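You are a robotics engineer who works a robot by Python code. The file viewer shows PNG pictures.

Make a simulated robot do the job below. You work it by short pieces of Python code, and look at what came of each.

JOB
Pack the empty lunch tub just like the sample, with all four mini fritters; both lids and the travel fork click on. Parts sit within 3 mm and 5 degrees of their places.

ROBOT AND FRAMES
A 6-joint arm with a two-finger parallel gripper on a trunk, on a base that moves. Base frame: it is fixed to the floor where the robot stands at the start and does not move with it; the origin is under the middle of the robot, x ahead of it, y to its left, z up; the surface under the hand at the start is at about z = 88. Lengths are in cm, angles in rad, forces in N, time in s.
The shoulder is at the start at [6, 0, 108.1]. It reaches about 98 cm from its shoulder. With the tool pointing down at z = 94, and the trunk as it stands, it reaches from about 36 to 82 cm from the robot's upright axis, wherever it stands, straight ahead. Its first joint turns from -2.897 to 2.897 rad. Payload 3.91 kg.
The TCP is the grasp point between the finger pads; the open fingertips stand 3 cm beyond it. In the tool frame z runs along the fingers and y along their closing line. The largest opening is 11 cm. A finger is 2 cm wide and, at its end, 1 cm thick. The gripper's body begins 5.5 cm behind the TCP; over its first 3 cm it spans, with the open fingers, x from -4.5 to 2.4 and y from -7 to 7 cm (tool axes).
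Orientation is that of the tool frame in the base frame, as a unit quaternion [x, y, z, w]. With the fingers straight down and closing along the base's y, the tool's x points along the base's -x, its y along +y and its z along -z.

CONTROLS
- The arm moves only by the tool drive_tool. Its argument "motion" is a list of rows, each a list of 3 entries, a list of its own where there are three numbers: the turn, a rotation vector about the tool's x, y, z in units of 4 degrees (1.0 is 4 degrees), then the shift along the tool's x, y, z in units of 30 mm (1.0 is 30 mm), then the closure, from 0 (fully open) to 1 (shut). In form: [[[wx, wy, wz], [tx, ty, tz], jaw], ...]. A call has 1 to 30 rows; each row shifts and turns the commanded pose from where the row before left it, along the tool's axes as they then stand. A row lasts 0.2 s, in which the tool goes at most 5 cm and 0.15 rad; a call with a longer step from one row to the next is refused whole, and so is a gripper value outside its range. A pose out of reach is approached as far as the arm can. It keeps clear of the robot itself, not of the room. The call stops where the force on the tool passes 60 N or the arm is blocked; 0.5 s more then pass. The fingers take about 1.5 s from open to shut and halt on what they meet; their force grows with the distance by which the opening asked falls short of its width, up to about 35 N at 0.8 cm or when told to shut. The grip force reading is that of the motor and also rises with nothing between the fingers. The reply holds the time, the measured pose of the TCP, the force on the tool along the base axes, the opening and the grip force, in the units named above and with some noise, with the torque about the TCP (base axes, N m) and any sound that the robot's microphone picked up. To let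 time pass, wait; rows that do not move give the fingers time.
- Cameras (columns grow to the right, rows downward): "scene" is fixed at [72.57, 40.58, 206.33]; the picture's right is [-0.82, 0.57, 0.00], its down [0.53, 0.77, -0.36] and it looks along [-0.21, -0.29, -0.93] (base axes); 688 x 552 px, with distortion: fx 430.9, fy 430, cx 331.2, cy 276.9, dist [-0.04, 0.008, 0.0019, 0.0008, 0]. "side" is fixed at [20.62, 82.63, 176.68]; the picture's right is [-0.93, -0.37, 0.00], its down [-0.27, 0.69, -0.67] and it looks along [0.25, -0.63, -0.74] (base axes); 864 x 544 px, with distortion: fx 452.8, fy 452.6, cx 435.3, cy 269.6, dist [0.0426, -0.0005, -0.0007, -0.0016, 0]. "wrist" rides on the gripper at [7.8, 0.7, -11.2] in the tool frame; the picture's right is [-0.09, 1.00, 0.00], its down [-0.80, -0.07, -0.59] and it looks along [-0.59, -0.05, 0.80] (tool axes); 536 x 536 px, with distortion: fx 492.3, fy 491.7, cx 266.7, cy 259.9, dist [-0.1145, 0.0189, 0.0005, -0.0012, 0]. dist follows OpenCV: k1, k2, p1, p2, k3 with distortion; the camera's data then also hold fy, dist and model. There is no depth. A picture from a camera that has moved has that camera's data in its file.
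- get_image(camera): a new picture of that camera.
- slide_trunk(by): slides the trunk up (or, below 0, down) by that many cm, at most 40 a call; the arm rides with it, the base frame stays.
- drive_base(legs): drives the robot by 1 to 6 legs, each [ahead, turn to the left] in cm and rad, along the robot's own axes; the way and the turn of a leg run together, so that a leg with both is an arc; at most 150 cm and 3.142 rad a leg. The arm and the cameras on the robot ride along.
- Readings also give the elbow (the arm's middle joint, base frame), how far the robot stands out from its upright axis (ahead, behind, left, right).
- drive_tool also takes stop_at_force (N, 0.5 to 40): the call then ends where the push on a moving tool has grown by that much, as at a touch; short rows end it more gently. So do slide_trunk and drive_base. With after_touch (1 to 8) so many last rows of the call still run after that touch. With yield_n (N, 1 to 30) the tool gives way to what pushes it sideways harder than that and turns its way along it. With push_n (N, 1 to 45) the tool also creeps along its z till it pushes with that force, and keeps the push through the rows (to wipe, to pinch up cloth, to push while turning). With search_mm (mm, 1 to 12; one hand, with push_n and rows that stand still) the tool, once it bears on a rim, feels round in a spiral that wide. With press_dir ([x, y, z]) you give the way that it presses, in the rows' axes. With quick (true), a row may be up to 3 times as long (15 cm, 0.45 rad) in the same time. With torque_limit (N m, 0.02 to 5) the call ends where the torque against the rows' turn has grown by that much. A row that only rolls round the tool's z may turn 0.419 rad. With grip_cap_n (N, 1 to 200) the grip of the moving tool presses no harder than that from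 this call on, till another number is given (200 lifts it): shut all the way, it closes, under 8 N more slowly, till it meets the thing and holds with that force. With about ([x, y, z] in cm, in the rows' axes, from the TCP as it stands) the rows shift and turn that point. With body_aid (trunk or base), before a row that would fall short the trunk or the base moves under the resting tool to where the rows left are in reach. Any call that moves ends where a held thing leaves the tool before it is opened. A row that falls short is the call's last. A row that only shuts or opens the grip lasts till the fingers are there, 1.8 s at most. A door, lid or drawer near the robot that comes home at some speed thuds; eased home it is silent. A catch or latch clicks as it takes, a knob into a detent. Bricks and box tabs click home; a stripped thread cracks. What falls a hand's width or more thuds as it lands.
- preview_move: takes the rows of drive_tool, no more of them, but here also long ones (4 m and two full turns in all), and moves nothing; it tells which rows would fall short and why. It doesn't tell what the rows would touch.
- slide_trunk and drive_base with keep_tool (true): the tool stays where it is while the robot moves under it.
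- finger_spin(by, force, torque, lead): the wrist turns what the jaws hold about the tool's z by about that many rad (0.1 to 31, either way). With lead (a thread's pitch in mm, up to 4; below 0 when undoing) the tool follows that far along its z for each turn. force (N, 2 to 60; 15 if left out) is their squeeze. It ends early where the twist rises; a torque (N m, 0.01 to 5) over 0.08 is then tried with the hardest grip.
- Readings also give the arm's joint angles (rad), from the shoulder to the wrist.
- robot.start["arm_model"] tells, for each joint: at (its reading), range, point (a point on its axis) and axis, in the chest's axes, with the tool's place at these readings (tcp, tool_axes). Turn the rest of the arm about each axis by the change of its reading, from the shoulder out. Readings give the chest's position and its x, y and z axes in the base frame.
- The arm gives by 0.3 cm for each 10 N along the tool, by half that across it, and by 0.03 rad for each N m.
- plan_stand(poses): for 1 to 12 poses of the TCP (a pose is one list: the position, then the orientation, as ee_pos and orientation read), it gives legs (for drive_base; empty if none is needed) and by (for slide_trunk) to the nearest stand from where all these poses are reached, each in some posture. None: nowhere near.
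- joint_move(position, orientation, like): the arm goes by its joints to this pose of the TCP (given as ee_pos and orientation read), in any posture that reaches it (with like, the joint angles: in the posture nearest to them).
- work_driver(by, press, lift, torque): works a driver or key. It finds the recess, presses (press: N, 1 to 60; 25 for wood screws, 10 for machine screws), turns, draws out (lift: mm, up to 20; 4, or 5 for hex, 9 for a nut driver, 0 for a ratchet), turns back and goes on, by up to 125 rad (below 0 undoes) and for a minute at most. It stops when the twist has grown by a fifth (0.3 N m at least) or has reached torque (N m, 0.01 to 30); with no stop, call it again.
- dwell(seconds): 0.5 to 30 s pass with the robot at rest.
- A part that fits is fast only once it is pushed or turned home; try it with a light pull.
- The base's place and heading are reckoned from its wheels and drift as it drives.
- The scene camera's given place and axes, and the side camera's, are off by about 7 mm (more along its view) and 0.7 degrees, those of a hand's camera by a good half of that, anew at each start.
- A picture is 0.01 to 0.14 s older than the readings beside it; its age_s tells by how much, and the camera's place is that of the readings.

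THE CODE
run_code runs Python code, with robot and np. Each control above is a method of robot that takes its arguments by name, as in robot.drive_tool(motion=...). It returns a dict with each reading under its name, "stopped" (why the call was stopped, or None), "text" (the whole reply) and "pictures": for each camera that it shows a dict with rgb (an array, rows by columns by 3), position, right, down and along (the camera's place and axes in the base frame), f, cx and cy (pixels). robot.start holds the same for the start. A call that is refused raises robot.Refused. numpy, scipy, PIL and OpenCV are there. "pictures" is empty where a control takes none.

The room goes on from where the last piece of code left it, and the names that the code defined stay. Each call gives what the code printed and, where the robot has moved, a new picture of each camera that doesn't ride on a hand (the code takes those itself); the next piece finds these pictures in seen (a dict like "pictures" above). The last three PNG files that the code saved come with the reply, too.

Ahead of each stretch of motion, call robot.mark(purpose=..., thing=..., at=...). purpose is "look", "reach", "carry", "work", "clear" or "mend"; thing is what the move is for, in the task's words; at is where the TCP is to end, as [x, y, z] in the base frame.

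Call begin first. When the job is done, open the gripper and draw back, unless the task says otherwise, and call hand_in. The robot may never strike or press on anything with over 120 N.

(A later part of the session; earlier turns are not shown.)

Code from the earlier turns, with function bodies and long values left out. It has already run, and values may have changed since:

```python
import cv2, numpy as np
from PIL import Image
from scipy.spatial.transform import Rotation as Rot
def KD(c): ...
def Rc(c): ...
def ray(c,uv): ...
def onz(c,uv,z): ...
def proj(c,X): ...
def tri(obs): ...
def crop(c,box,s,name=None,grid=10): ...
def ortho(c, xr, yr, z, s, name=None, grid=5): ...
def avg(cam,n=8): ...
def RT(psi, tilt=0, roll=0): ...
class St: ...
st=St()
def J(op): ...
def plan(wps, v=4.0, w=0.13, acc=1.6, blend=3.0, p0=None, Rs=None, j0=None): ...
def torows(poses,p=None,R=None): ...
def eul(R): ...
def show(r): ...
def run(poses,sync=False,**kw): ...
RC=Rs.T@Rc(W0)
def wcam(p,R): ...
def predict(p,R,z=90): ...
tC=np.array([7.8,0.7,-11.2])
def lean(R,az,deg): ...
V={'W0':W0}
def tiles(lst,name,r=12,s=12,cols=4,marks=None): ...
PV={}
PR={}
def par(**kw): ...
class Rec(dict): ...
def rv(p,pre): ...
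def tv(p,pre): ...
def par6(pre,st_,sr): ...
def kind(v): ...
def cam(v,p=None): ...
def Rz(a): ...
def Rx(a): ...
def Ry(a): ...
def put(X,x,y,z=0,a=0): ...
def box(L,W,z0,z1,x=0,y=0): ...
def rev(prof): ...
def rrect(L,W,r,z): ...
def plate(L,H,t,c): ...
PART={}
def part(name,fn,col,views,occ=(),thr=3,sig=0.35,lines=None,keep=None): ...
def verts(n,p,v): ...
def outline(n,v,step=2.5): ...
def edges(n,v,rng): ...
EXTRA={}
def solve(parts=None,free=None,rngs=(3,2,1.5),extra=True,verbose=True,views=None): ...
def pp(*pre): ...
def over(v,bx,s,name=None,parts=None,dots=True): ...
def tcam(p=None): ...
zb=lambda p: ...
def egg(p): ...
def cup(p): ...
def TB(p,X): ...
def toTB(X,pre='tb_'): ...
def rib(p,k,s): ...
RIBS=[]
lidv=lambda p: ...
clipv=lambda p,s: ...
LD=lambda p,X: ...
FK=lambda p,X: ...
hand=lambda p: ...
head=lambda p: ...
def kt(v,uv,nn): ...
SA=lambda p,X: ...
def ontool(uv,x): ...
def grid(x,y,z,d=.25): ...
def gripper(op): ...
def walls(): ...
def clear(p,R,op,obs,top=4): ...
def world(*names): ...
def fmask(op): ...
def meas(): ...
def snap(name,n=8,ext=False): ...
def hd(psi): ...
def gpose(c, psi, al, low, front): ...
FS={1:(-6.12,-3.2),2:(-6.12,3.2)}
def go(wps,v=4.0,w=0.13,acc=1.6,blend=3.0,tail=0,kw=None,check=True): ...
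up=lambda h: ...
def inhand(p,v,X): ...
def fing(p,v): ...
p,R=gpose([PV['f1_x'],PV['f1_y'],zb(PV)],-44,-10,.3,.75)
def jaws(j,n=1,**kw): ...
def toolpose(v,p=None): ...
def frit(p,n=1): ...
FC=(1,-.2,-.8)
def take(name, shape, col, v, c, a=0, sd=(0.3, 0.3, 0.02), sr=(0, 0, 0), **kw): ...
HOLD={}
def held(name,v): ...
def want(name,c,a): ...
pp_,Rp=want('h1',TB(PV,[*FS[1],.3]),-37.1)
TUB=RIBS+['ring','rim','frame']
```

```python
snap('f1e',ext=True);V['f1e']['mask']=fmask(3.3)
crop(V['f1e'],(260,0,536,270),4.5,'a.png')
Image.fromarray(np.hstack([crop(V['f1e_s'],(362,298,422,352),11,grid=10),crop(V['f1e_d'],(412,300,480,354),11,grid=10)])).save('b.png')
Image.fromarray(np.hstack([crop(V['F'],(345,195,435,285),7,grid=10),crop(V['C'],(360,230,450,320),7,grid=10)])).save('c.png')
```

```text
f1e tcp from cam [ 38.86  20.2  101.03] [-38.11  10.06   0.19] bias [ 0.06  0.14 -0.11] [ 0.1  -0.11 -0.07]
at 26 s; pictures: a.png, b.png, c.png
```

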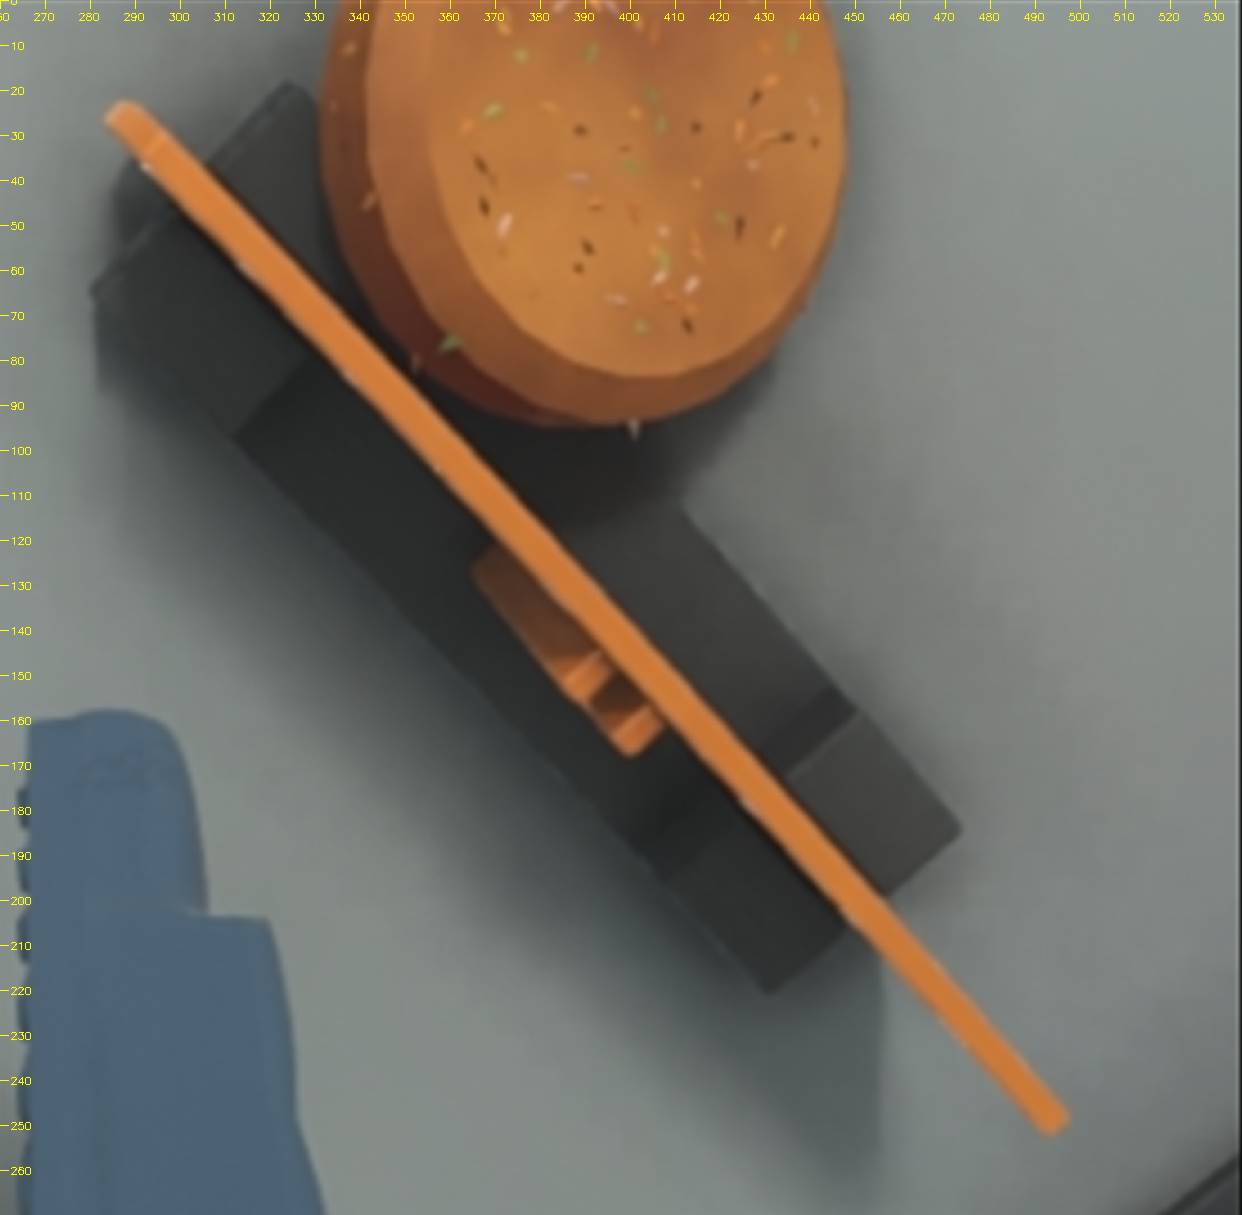

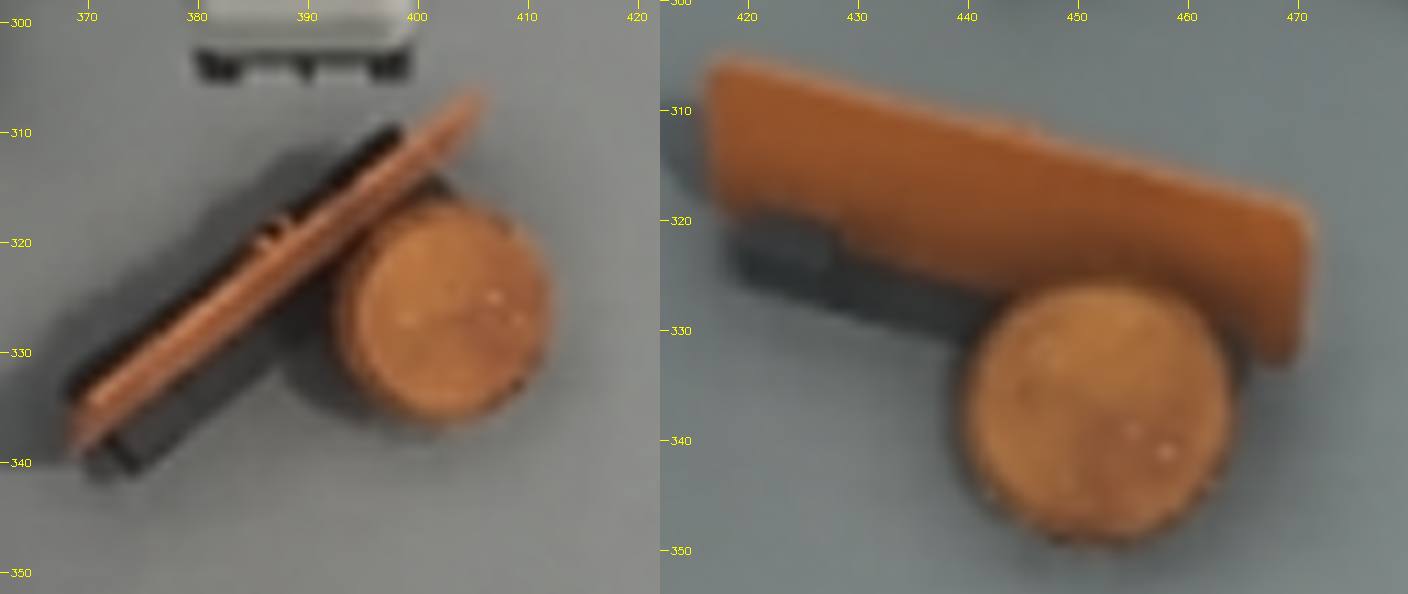

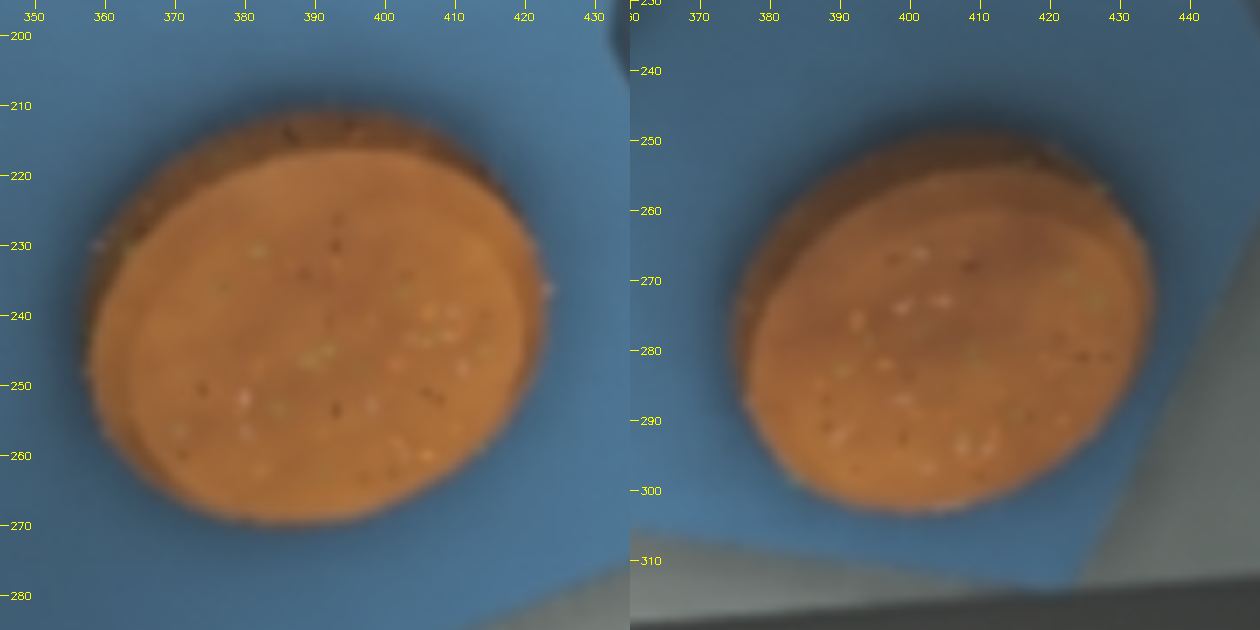

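```python
PART.pop('h1')
par(fr_r=(2.35,.1),fr_c=(.45,.15),fr_H=(1.7,.3),bd_h=(.85,.3),fb_z=(.85,.3))
def frit(p,n=1): return rev([(p['fr_r'],0),(p['fr_R'],p['fr_c']),(p['fr_R'],n*p['fr_H']-p['fr_c']),(p['fr_r'],n*p['fr_H'])])
zb=lambda p:p['zt']+p['fb_z']
X,e=tri([(cam('f1e'),(389,22)),(cam('f1e_s'),(402.3,326.5)),(cam('f1e_d'),(451.8,337.7))]);print(X,e)
par(ft_x=X[0],ft_y=X[1],ft_z=X[2],ft_rx=(-17,10),ft_ry=(5,10),ft_rz=(0,0))
FT=lambda p,X:(X-[0,0,p['fr_H']/2])@rv(p,'ft_').T+[p['ft_x'],p['ft_y'],p['ft_z']]
part('ft',lambda p:FT(p,frit(p)),FC,['f1e','f1e_s','f1e_d'],occ=['od'])
part('ftt',lambda p:FT(p,frit(p)[144:]),(1,.8,.3),['f1e'],thr=2,keep=lambda v,uv,nn:nn[:,0]<.6)
part('ftb',lambda p:FT(p,frit(p)[96:144]),(1,.8,.3),['f1e'],thr=2,keep=lambda v,uv,nn:nn[:,0]<-.3)
solve(['ft'],free=['ft_'],extra=False,rngs=(6,4,2));solve(['ft','ftt','ftb'],free=['ft_'],extra=False,rngs=(4,3,2))
for i in range(1,5):
    part('f%dt'%i,lambda p,i=i:put(frit(p)[144:],p['f%d_x'%i],p['f%d_y'%i],zb(p)),(1,.8,.3),['f1a','f1b'] if i==1 else ['F','C'],thr=2)
    if i>2: part('f%db'%i,lambda p,i=i:put(frit(p)[96:144],p['f%d_x'%i],p['f%d_y'%i],zb(p)),(1,.8,.3),['F','C'],thr=2,keep=lambda v,uv,nn:nn[:,1]+.5*nn[:,0]<-.75)
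PART['board']['views']=['B','C','F','G','S','Sd'];PART['board']['sig']=1.2;PV.update(bd_L=29.95,bd_x=52.2)
for n in['frame','ring']:PART[n]['views'].append('f1e')
solve(rngs=(3,2,1.5),verbose=False);pp('he_','fg_','zt','bd_','fb_','fr_','ft_','f1e.','tb_','s1_','s2_','od_')
over('f1e',(260,0,536,270),4.5,'a.png',['ft','ftt','ftb','od','or1','or2'])
print('band',zb(PV)+PV['fr_c'],zb(PV)+PV['fr_H']-PV['fr_c'],'tip then',inhand(PV,'f1c',[[.3,0,3]]))
```

```text
[38.8192543  27.89110607 89.68793016] [array([0.7, 3.8]), array([ 0.4, -0.1]), array([0.1, 0.3])]
ft/f1e n107 0.13; ft/f1e_s n36 0.40; ft/f1e_d n34 0.23
ft/f1e n107 0.26; ft/f1e_s n36 0.44; ft/f1e_d n34 0.31; ftt/f1e n44 0.35; ftb/f1e n44 0.93
he_tx=-0.30(0.04)  he_ty=0.16(0.02)  he_tz=0.19(0.08)  he_rx=-0.29(0.04)  he_ry=-0.29(0.06)  he_rz=0.33(0.04)
fg_o=5.59(0.03)  fg_z=2.89(0.08)  fg_w=0.97(0.01)
zt=88.15(0.10)
bd_x=52.27(0.06)  bd_y=53.40(0.04)  bd_a=2.78(0.14)  bd_L=29.98(0.10)  bd_W=24.97(0.06)  bd_h=0.80(0.10)
fb_z=1.02(0.05)
fr_R=2.79(0.00)  fr_H=1.68(0.02)  fr_r=2.39(0.00)  fr_c=0.40(0.01)  fr_rt=2.33(0.06)  fr_ct=0.55(0.06)
ft_x=38.88(0.04)  ft_y=27.79(0.04)  ft_z=89.95(0.11)  ft_rx=-23.72(0.31)  ft_ry=6.80(0.41)  ft_rz=0.00(0.00)
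f1e.tx=-0.05(0.03)  f1e.ty=-0.02(0.03)  f1e.tz=0.02(0.04)  f1e.rx=-0.05(0.07)  f1e.ry=0.03(0.08)  f1e.rz=0.01(0.06)
tb_x=41.33(0.05)  tb_y=1.20(0.05)  tb_a=-87.19(0.08)  tb_L=20.65(0.08)  tb_W=14.03(0.06)  tb_H=6.25(0.06)  tb_r=0.85(0.10)  tb_f=0.29(0.03)
s1_u=-6.15(0.03)  s1_w=-3.25(0.03)
s2_u=-6.16(0.03)  s2_w=3.17(0.04)
od_x=42.14(0.04)  od_y=24.77(0.03)  od_a=2.96(0.09)  od_L=13.13(0.04)  od_l=0.17(0.21)  od_rx=0.00(0.00)  od_rs=0.40(0.00)  od_rt=0.30(0.00)  od_rd=0.50(0.00)  od_rh=5.00(0.00)
band 89.56956822014263 90.44326447486868 tip then [[40.89224562 50.7529997  89.77535811]]
at 26 s; pictures: a.png
```

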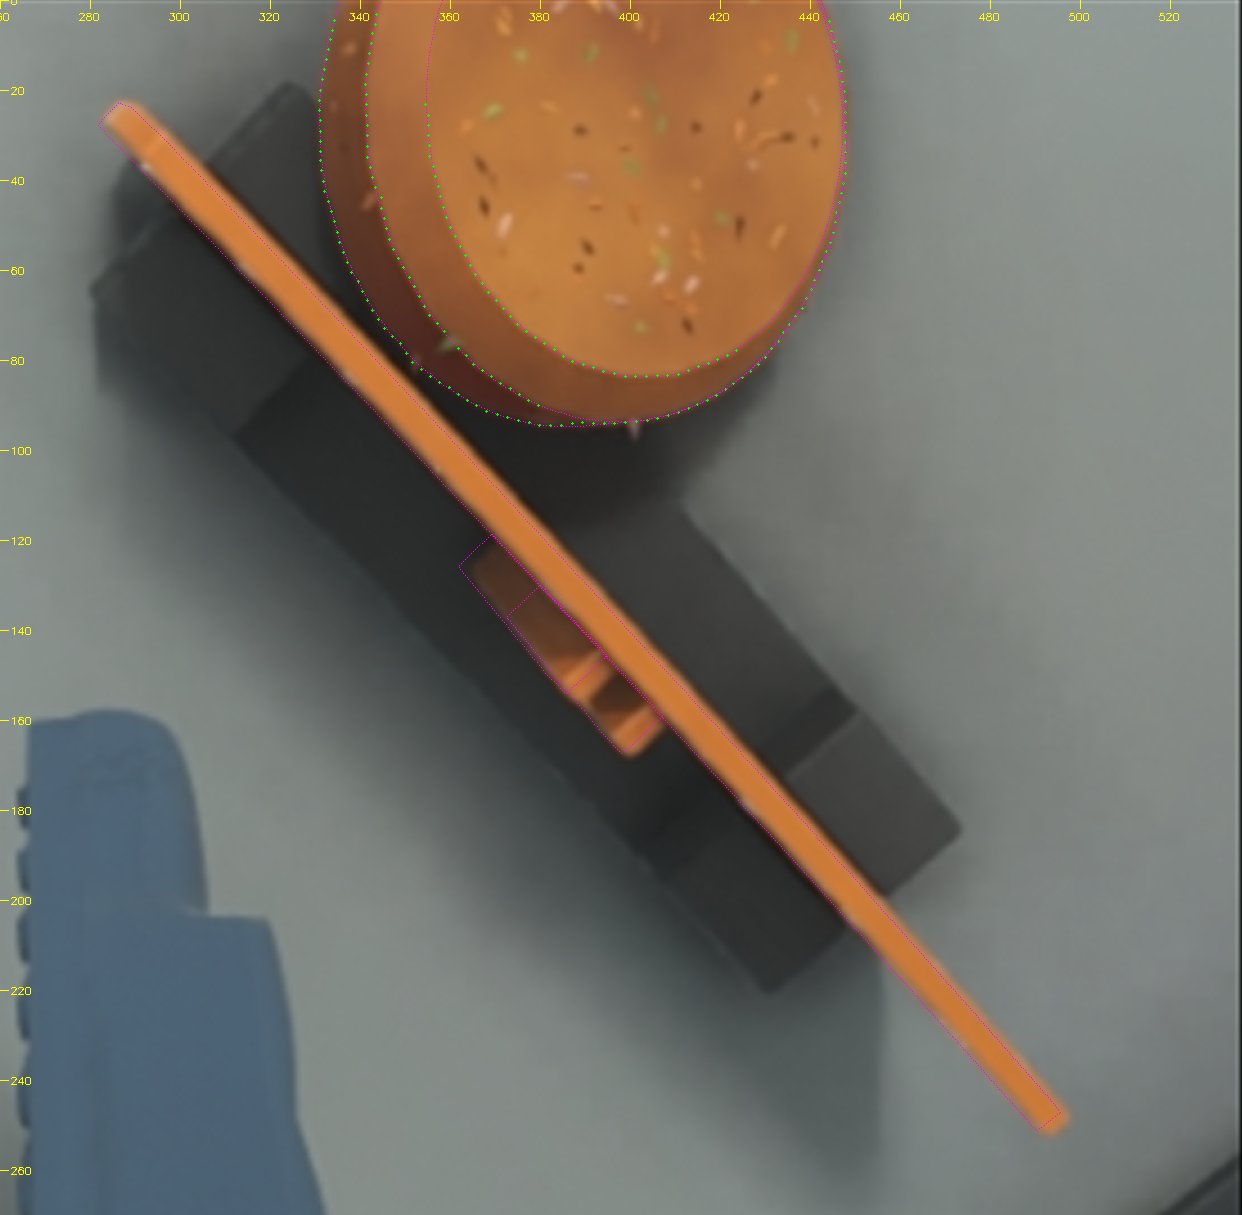

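```python
def ftgrasp(psi,low=.05,front=.85):
    Rf=rv(PV,'ft_');p,R=gpose([0,0,0],psi,-10,low,front);return FT(PV,p),Rf@R
ob=world('od','ob1','ob2','pd');ob['base']=put(box(11.4,2.9,0,.35),PV['od_x'],PV['od_y'],PV['zt'],PV['od_a']);ob['table']=box(200,200,80,PV['zt'])
for psi in(-80,-90,-100):
    p,R=ftgrasp(psi);print(psi,p,eul(R),clear(p,R,7.0,ob))
p,R=ftgrasp(-90);nf=rv(PV,'ft_')[:,2]
robot.mark(purpose='mend',thing='mini fritter',at=p.tolist())
BIAS=np.array([.08,.05,-.25])
wp=[(p+nf*4+up(4.5),R,J(7.0)),(p+nf*2.5,R,None)]
print(min(clear(a+BIAS,b,7,ob)[0][1] for a,b,c in plan([(a-BIAS,b,c) for a,b,c in wp])))
go(wp);snap('f1f')
for n in['ft','ftt']:PART[n]['views'].append('f1f')
PART['ftt']['keep']=lambda v,uv,nn:(nn[:,0]<.6)|(v!='f1e')
solve(['ft','ftt'],free=['f1f.'],extra=False,rngs=(5,3,2),views=['f1f']);pp('f1f.')
over('f1f',(0,0,536,350),2.4,'a.png',['ft','ftt','od','ob1','ob2'])
```

```text
-80 [39.28206346 28.13445745 92.32246204] [-79.79 -12.23 -10.79] [('table', 0.26), ('base', 0.7), ('ob1', 0.76), ('od', 1.33)]
-90 [39.16922282 28.12808933 92.33955316] [-89.77 -13.74  -6.8 ] [('table', 0.54), ('base', 0.55), ('ob1', 0.93), ('od', 1.36)]
-100 [39.05590042 28.13996404 92.34864673] [-99.9  -14.55  -2.58] [('od', 0.68), ('base', 0.69), ('table', 0.85), ('ob1', 1.24)]
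2.03
rows 12 t 28.6 pos [39.43, 29.05, 94.76] cmd [39.38 29.08 94.86] ypr [-89.84 -13.5   -6.88] F [0.3, 0.2, 0.3] T [0.01, 0.0, -0.01] open 6.99 grip 0.1 stop None
    ["joints allow a turn about the tool's z of: [0.524, -5.411]"]
f1f tcp from cam [39.42 29.01 94.6 ] [-89.96 -13.5   -6.64] bias [ 0.04 -0.07 -0.26] [ 0.24 -0.15 -0.15]
ft/f1f n111 0.58; ftt/f1f n110 1.39
f1f.tx=-0.04(0.01)  f1f.ty=-0.07(0.02)  f1f.tz=0.04(0.03)  f1f.rx=0.01(0.08)  f1f.ry=0.00(0.08)  f1f.rz=-0.00(0.08)
at 29 s; pictures: scene, side, a.png
```

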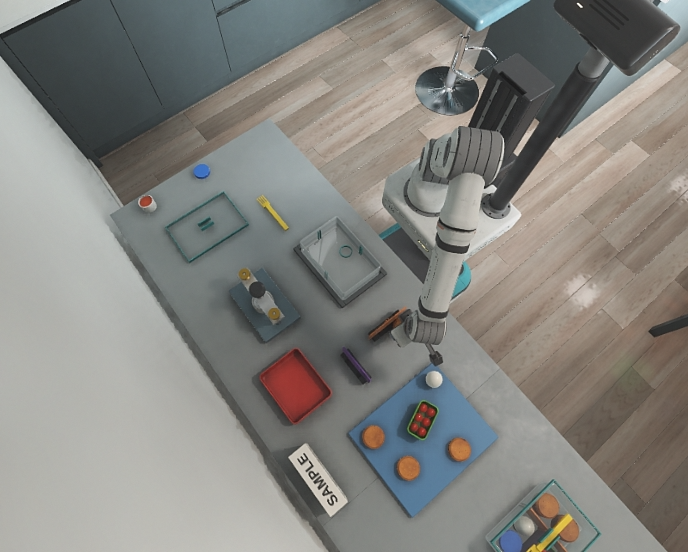

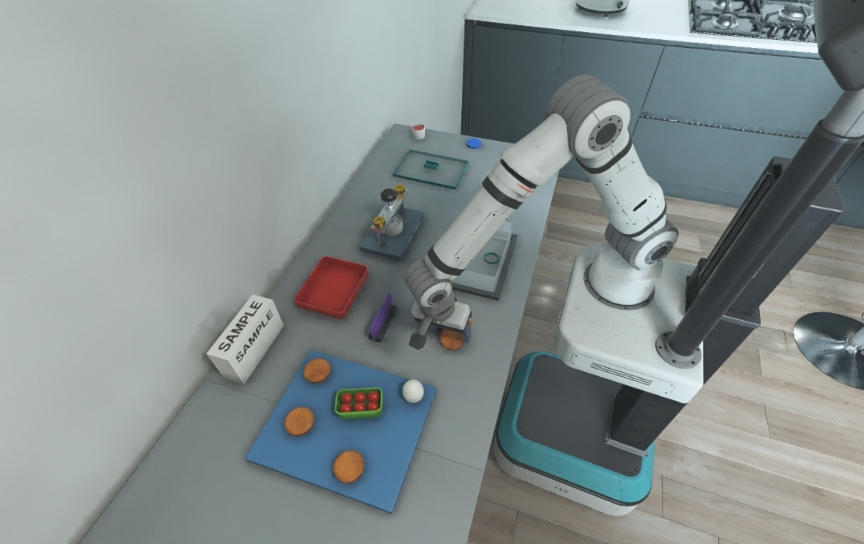

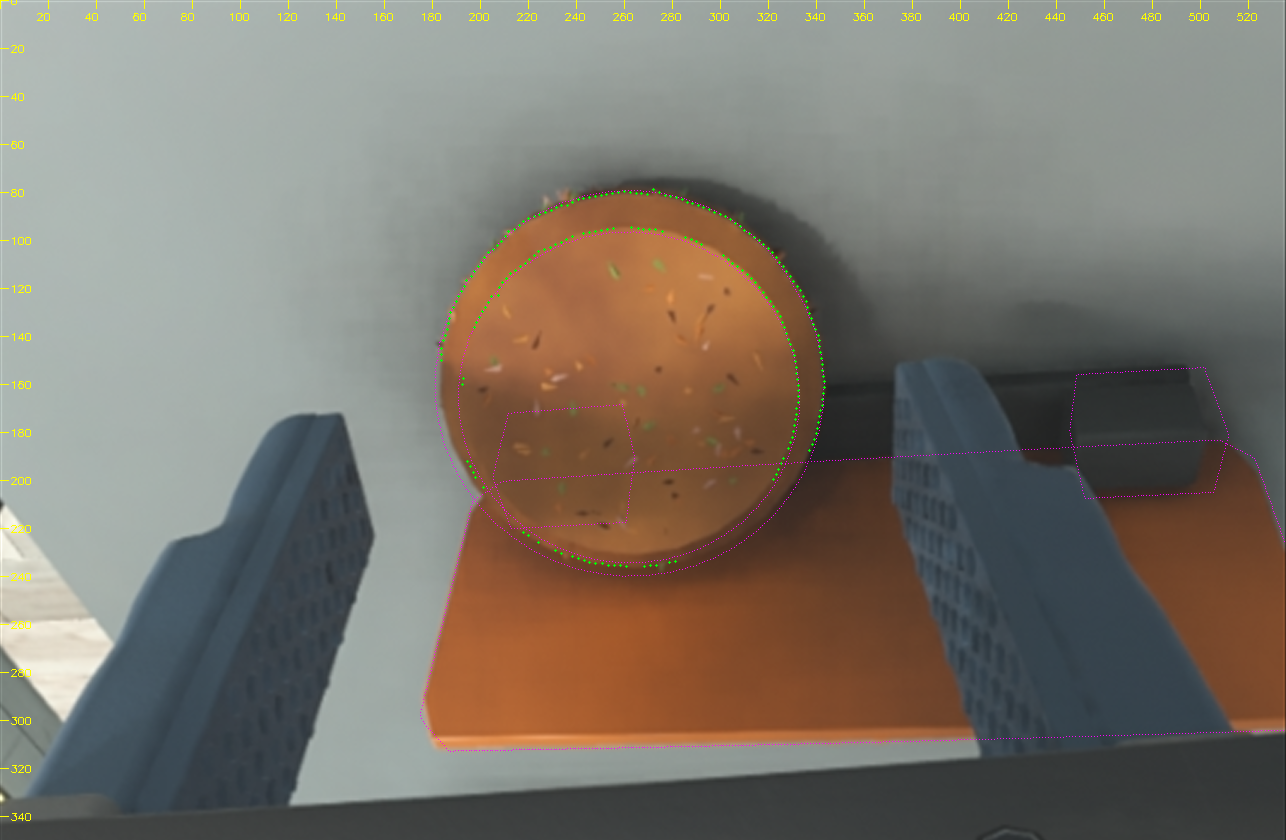

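```python
for k in list(PV):
    if k.startswith('f1f.'):PV[k]=0.
PV['f1f.ty']=-.15
PART['ft']['occ']=[('od','f1e','f1e_s','f1e_d')];PART['ft']['keep']=lambda v,uv,nn:(uv[:,1]<195)|(v!='f1f')
PART['od']['views'].append('f1f');PART['od']['occ']+=[(n,'f1f') for n in('ft','ob1','ob2')]
solve(['ft','ftt','ftb','od'],free=['f1f.','ft_'],extra=False,rngs=(3,2,1.5));pp('f1f.','ft_')
over('f1f',(150,50,536,330),3,'a.png',['ft','ftt','od'])
p,R=ftgrasp(-90);nf=rv(PV,'ft_')[:,2];print(p,eul(R),clear(p,R,7.0,ob))
BIAS=toolpose('f1f')[0]-st.p;print(BIAS)
```

```text
ft/f1e n107 0.19; ft/f1e_s n35 0.32; ft/f1e_d n34 0.27; ft/f1f n100 0.38; ftt/f1e n45 0.11; ftt/f1f n137 0.28; ftb/f1e n43 0.17; od/B n130 0.12; od/G n142 0.15; od/S n41 0.36; od/Sd n75 0.10; od/f1f n158 0.12
f1f.tx=0.00(0.01)  f1f.ty=0.01(0.01)  f1f.tz=0.12(0.01)  f1f.rx=-0.00(0.08)  f1f.ry=0.04(0.07)  f1f.rz=-0.02(0.07)
ft_x=38.92(0.01)  ft_y=27.80(0.01)  ft_z=89.82(0.01)  ft_rx=-23.84(0.26)  ft_ry=6.19(0.28)  ft_rz=0.00(0.00)
[39.17788087 28.13847178 92.20688709] [-89.79 -13.85  -6.19] [('table', 0.45), ('base', 0.52), ('ob1', 0.89), ('od', 1.37)]
[ 0.04070773 -0.06811314 -0.14290205]
at 29 s; pictures: a.png
```

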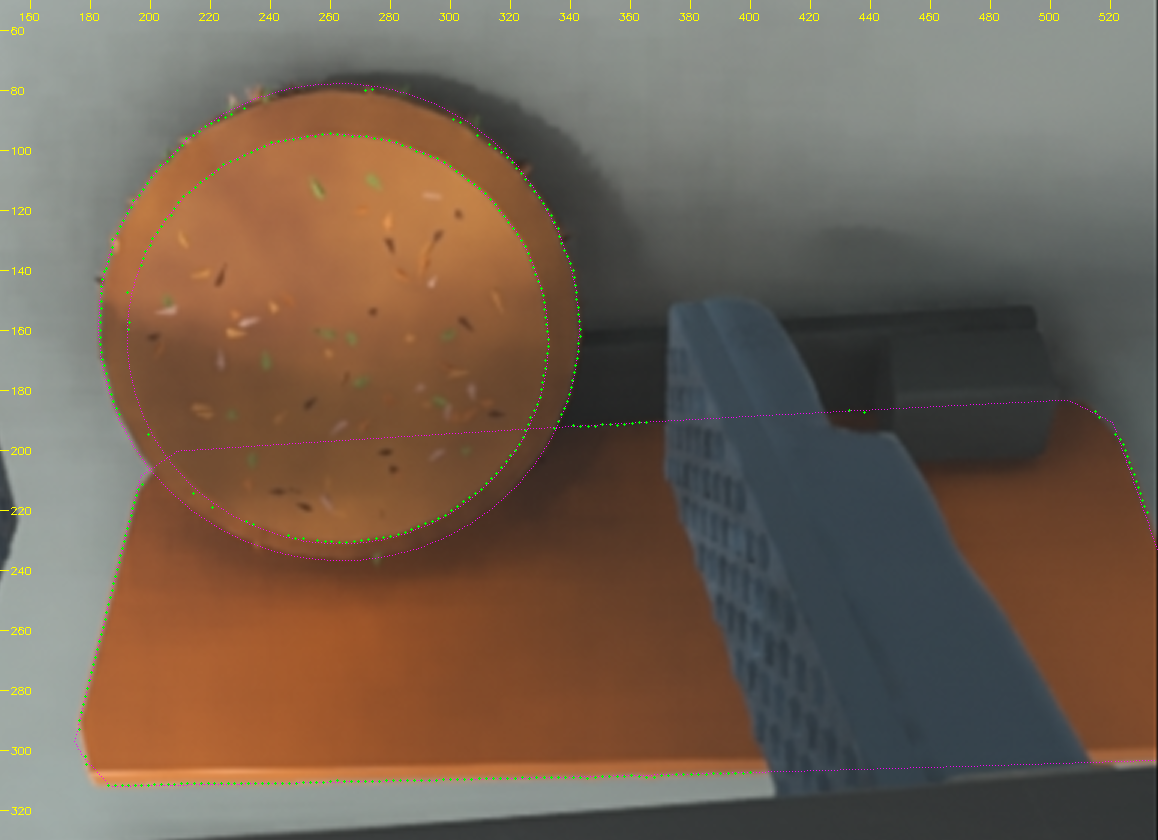

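```python
go([(p,R,None)],acc=.8)
jaws(1.,grip_cap_n=20)
snap('f1g')
def take(name,shape,col,v,c,Ro=0,sd=(.3,.3,.02),sr=(0,0,0),**kw):
    pt,Rt=toolpose(v);c=np.array(c,float);Ro=Rz(Ro) if np.isscalar(Ro) else Ro
    par(**{name+'_t'+k:(0,s) for k,s in zip('xyz',sd)},**{name+'_r'+k:(0,s) for k,s in zip('xyz',sr)})
    HOLD[name]=lambda p:(Rt.T@(c+Ro@tv(p,name+'_')-pt),Rt.T@Ro@rv(p,name+'_'))
    also(name,name,shape,col,[v],**kw)
def also(n,name,shape,col,views,**kw):
    def fn(p,v):
        h,Rh=HOLD[name](p);return inhand(p,v,shape(p)@Rh.T+h)
    part(n,fn,col,views,**kw)
def takef(name,v,c,Ro):
    take(name,frit,FC,v,c,Ro,sd=(.3,.3,.2),sr=(3,3,0));also(name+'t',name,lambda p:frit(p)[144:],(1,.8,.3),[v],thr=2)
def refit(name,v,parts=None,rngs=(4,2,1.5)):
    parts=parts or [n for n in PART if n.startswith(name)]
    for n in parts:PART[n]['views']=[v]
    solve(parts,free=[name+'_'],extra=False,rngs=rngs);pp(name+'_')
    for n in parts:PART[n]['views']=[]
takef('h1','f1g',FT(PV,np.zeros(3)),rv(PV,'ft_')@Rz(-90));refit('h1','f1g')
if 5.1<st.last['opening']<5.8:
    go([(p+[.1,.5,2],R,None)]);snap('f1h');refit('h1','f1h')
    Image.fromarray(np.hstack([over(v,(90,40,450,320),2,None,['h1','h1t']) for v in('f1g','f1h')])).save('a.png')
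```

```text
rows 4 t 29.9 pos [39.14, 28.3, 92.3] cmd [39.14 28.21 92.35] ypr [-89.88 -13.82  -6.38] F [0.1, -0.3, -1.2] T [0.0, -0.03, -0.02] open 6.99 grip 0.0 stop None
    ["joints allow a turn about the tool's z of: [0.524, -5.411]"]
t 31.3 pos [39.16, 28.31, 92.29] cmd [39.14 28.21 92.35] ypr [-89.88 -13.9   -6.3 ] F [0.1, -0.5, 0.5] T [0.01, 0.0, 0.02] open 5.48 grip 20.3 stop None
    ['mean force: [-0.36, 0.02, -0.11]', "joints allow a turn about the tool's z of: [0.524, -5.411]"]
f1g tcp from cam [39.29 28.35 92.15] [-89.87 -13.85  -6.31] bias [ 0.15  0.14 -0.2 ] [ 0.01  0.11 -0.11]
h1/f1g n72 0.50; h1t/f1g n152 0.38
h1_tx=0.03(0.01)  h1_ty=-0.04(0.01)  h1_tz=0.06(0.02)  h1_rx=-4.65(0.53)  h1_ry=-3.87(0.36)  h1_rz=0.00(0.00)
rows 3 t 32.4 pos [39.29, 28.88, 94.36] cmd [39.24 28.71 94.35] ypr [-89.88 -13.9   -6.3 ] F [-0.2, -0.3, 0.0] T [0.03, -0.03, 0.02] open 5.47 grip 20.7 stop None
    ["joints allow a turn about the tool's z of: [0.524, -5.411]"]
f1h tcp from cam [39.45 28.79 94.23] [-89.98 -13.91  -6.21] bias [ 0.21  0.08 -0.12] [-0.06  0.01 -0.19]
h1/f1h n68 0.67; h1t/f1h n116 0.24
h1_tx=0.01(0.01)  h1_ty=-0.03(0.01)  h1_tz=0.10(0.02)  h1_rx=-4.72(0.59)  h1_ry=-3.13(0.37)  h1_rz=0.00(0.00)
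at 32 s; pictures: scene, side, a.png
```

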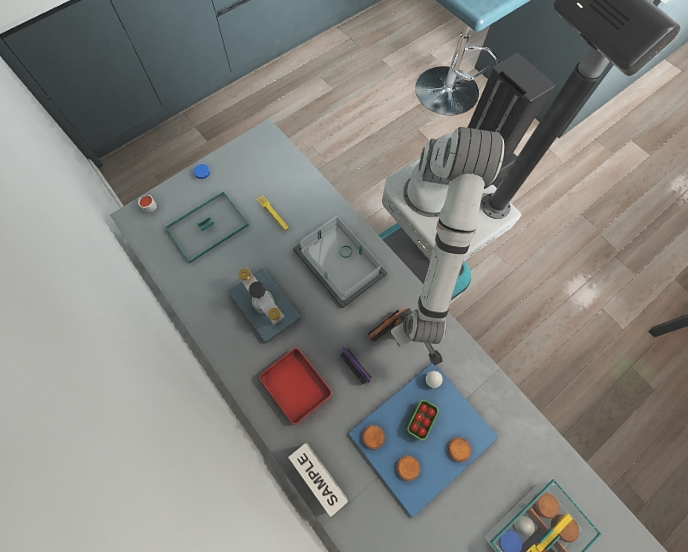

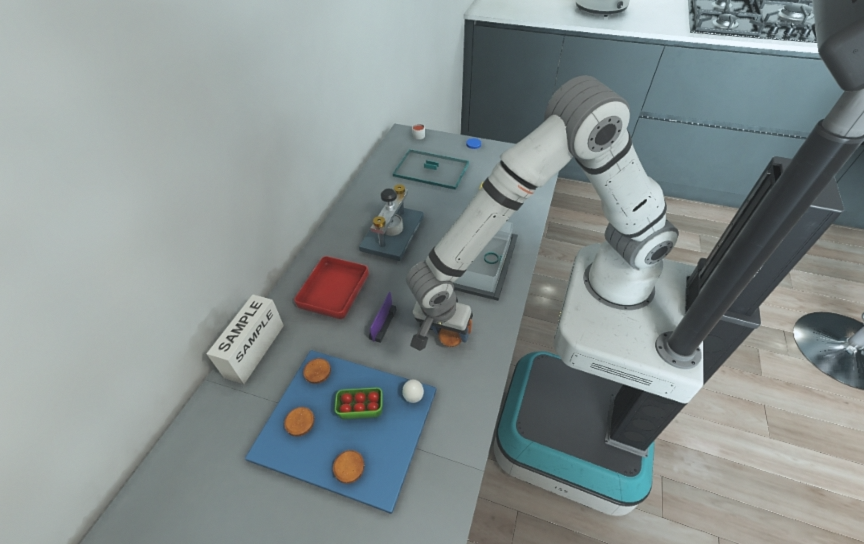

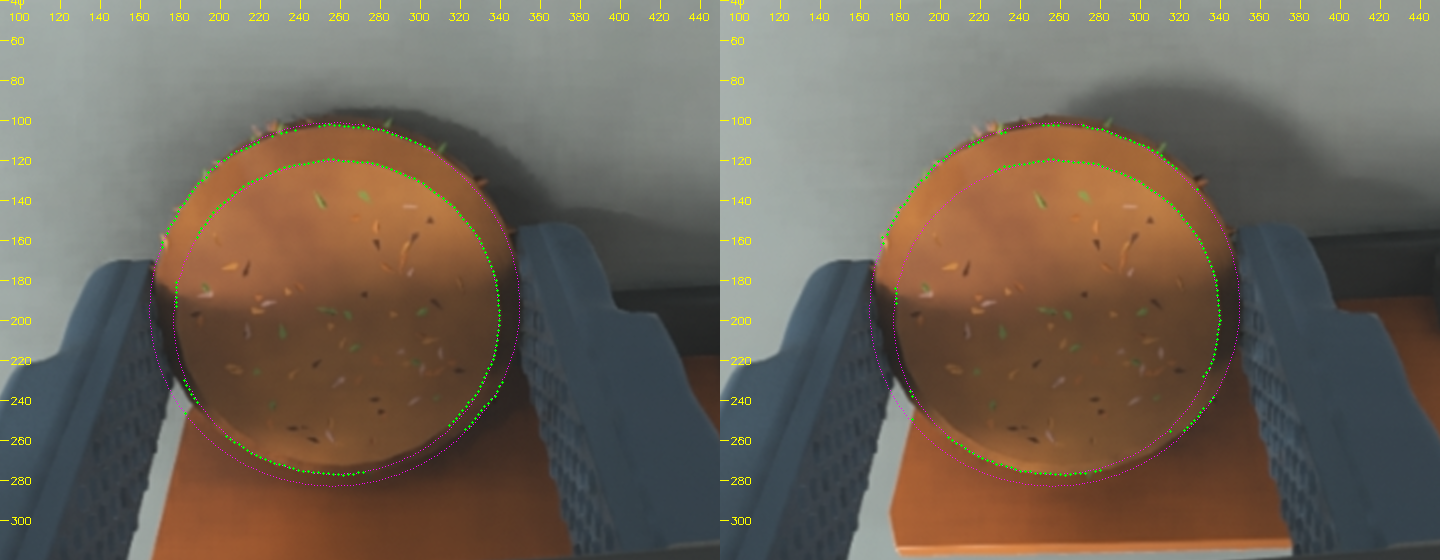

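```python
par(h1_rx=(0,.3),h1_ry=(0,1.),h1_tx=(-.1,.3),h1_ty=(0,.3),h1_tz=(0,.15))
pp_,Rp=want('h1',TB(PV,[*FS[1],.3]),-37.1)
robot.mark(purpose='carry',thing='mini fritter',at=pp_.tolist())
BIAS=np.array([.08,.0,-.15])
go([(p+[0,1,9.5],R,None),(pp_+[0,9,9.5],Rp,None),(pp_+up(7),Rp,None)],blend=[2.5,4],v=3.5)
snap('f1i');refit('h1','f1i',rngs=(3,2,1.5))
over('f1i',(0,0,536,350),2.4,'a.png',['h1','h1t']+TUB)
print(toTB(held('h1','f1i')[0]))
```

```text
rows 15 t 35.8 pos [38.49, 7.03, 98.46] cmd [38.25  6.91 98.82] ypr [-37.37   9.83  -0.3 ] F [0.6, -0.2, 0.2] T [-0.01, 0.05, -0.01] open 5.47 grip 20.4 stop None
    ["joints allow a turn about the tool's z of: [2.269, -3.665]"]
f1i tcp from cam [38.39  6.94 98.5 ] [-37.42   9.74  -0.28] bias [ 0.14  0.03 -0.33] [-0.27 -0.14 -0.21]
h1/f1i n170 0.20; h1t/f1i n109 0.13
h1_tx=-0.11(0.01)  h1_ty=0.10(0.01)  h1_tz=-0.03(0.02)  h1_rx=0.07(0.25)  h1_ry=0.40(0.54)  h1_rz=0.00(0.00)
[-6.21671098 -3.0751635   7.09051918]
at 36 s; pictures: scene, side, a.png
```

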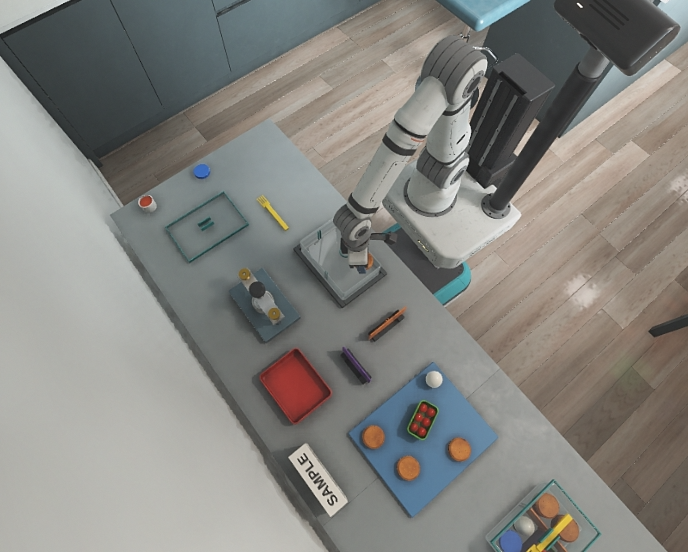

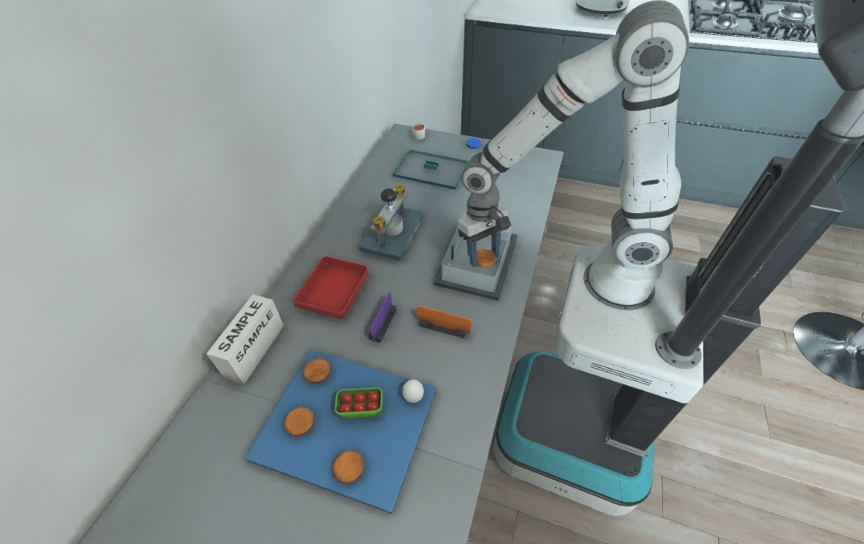

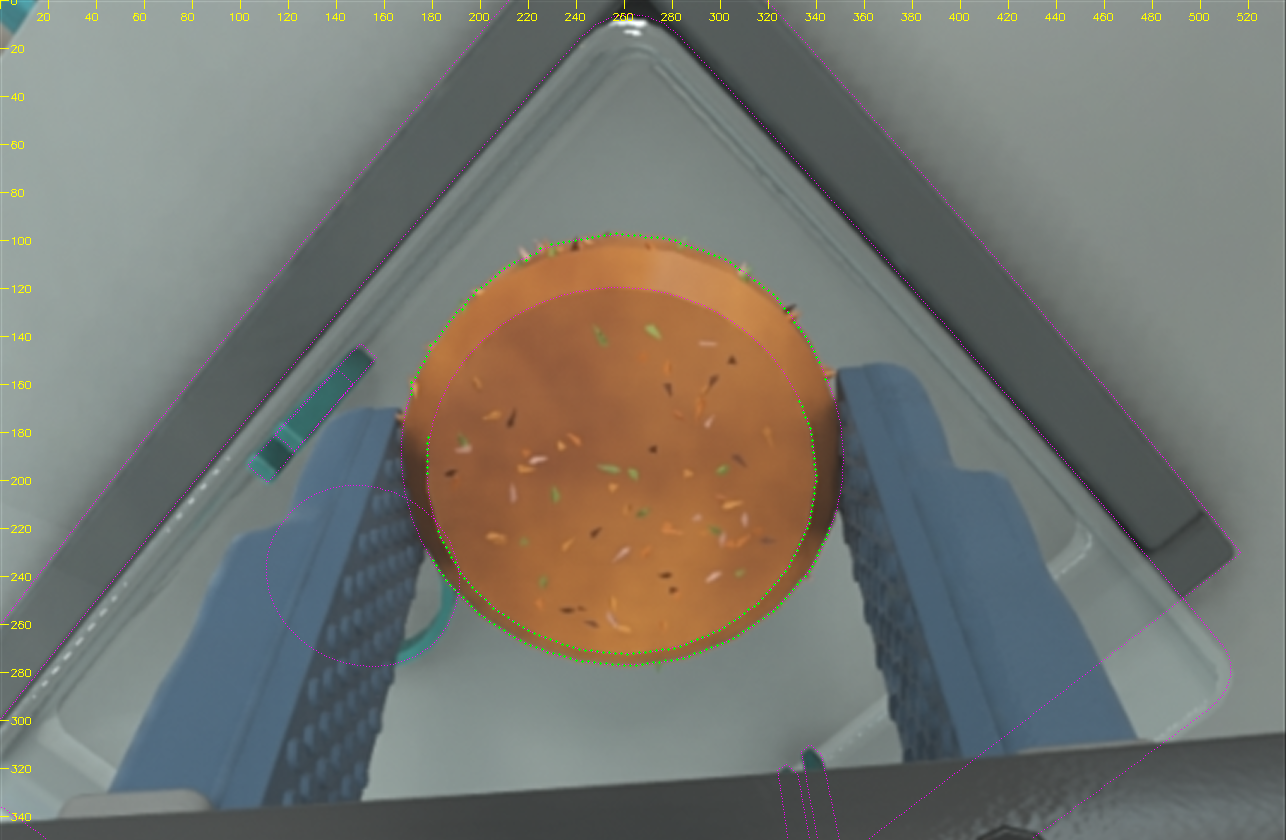

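```python
def addmask(v,*names):
    for n in names:
        oo=outline(n,v,1.)
        if oo is not None and len(oo[3])>2: cv2.fillPoly(V[v]['mask'],[np.round(oo[3]).astype(np.int32)],1)
def reg(v,parts=('frame',),occ=(),rngs=(4,2,1.5),setbias=True):
    global BIAS
    for n in parts:
        if v not in PART[n]['views']:PART[n]['views'].append(v);PART[n]['occ']+=[(o,v) for o in occ]
    solve(list(parts),free=[v+'.'],extra=False,rngs=rngs,views=[v]);pp(v+'.')
    p,R=toolpose(v)
    if setbias:BIAS=p-st.p
    print('bias',np.round(p-st.p,2),np.round(np.degrees(Rot.from_matrix(R@st.R.T).as_rotvec()),2))
reg('f1i',('frame','ring'),occ=['h1'])
pp_,Rp=want('h1',TB(PV,[*FS[1],.3]),-37.1);print(clear(pp_,Rp,5.5,walls()),clear(pp_,Rp,6.1,walls()))
go([(pp_+up(.8),Rp,None)],v=2,acc=.8)
snap('f1j');reg('f1j',occ=['h1']);refit('h1','f1j');print(toTB(held('h1','f1j')[0]))
over('f1j',(0,0,536,350),2.4,'a.png',['h1','h1t']+TUB)
```

```text
frame/f1i n273 0.09; ring/f1i n13 0.40
f1i.tx=-0.04(0.01)  f1i.ty=0.03(0.01)  f1i.tz=0.05(0.03)  f1i.rx=0.01(0.07)  f1i.ry=0.01(0.08)  f1i.rz=0.00(0.05)
bias [ 0.1   0.06 -0.28] [-0.26 -0.13 -0.21]
[('end-1', 0.36), ('side-1', 0.38), ('rib0a', 0.44), ('rib0b', 0.82)] [('end-1', 0.13), ('side-1', 0.19), ('rib0a', 0.21), ('rib0b', 0.61)]
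rows 6 t 37.3 pos [38.19, 6.84, 92.53] cmd [38.17  6.79 92.78] ypr [-37.37   9.83  -0.3 ] F [1.1, -0.2, -0.8] T [0.0, 0.01, 0.02] open 5.47 grip 20.6 stop None
    ["joints allow a turn about the tool's z of: [2.443, -3.491]"]
f1j tcp from cam [38.21  6.85 92.51] [-37.47   9.71  -0.18] bias [ 0.04  0.06 -0.28] [ 0.09  0.05 -0.28]
frame/f1j n232 0.08
f1j.tx=-0.05(0.01)  f1j.ty=0.00(0.01)  f1j.tz=0.01(0.05)  f1j.rx=0.00(0.08)  f1j.ry=0.01(0.08)  f1j.rz=0.05(0.05)
bias [-0.    0.07 -0.27] [ 0.09  0.06 -0.23]
h1/f1j n169 0.21; h1t/f1j n122 0.15
h1_tx=-0.11(0.01)  h1_ty=0.10(0.01)  h1_tz=-0.03(0.02)  h1_rx=0.06(0.25)  h1_ry=0.28(0.53)  h1_rz=0.00(0.00)
[-6.13892146 -3.302957    1.1047893 ]
at 37 s; pictures: scene, side, a.png
```

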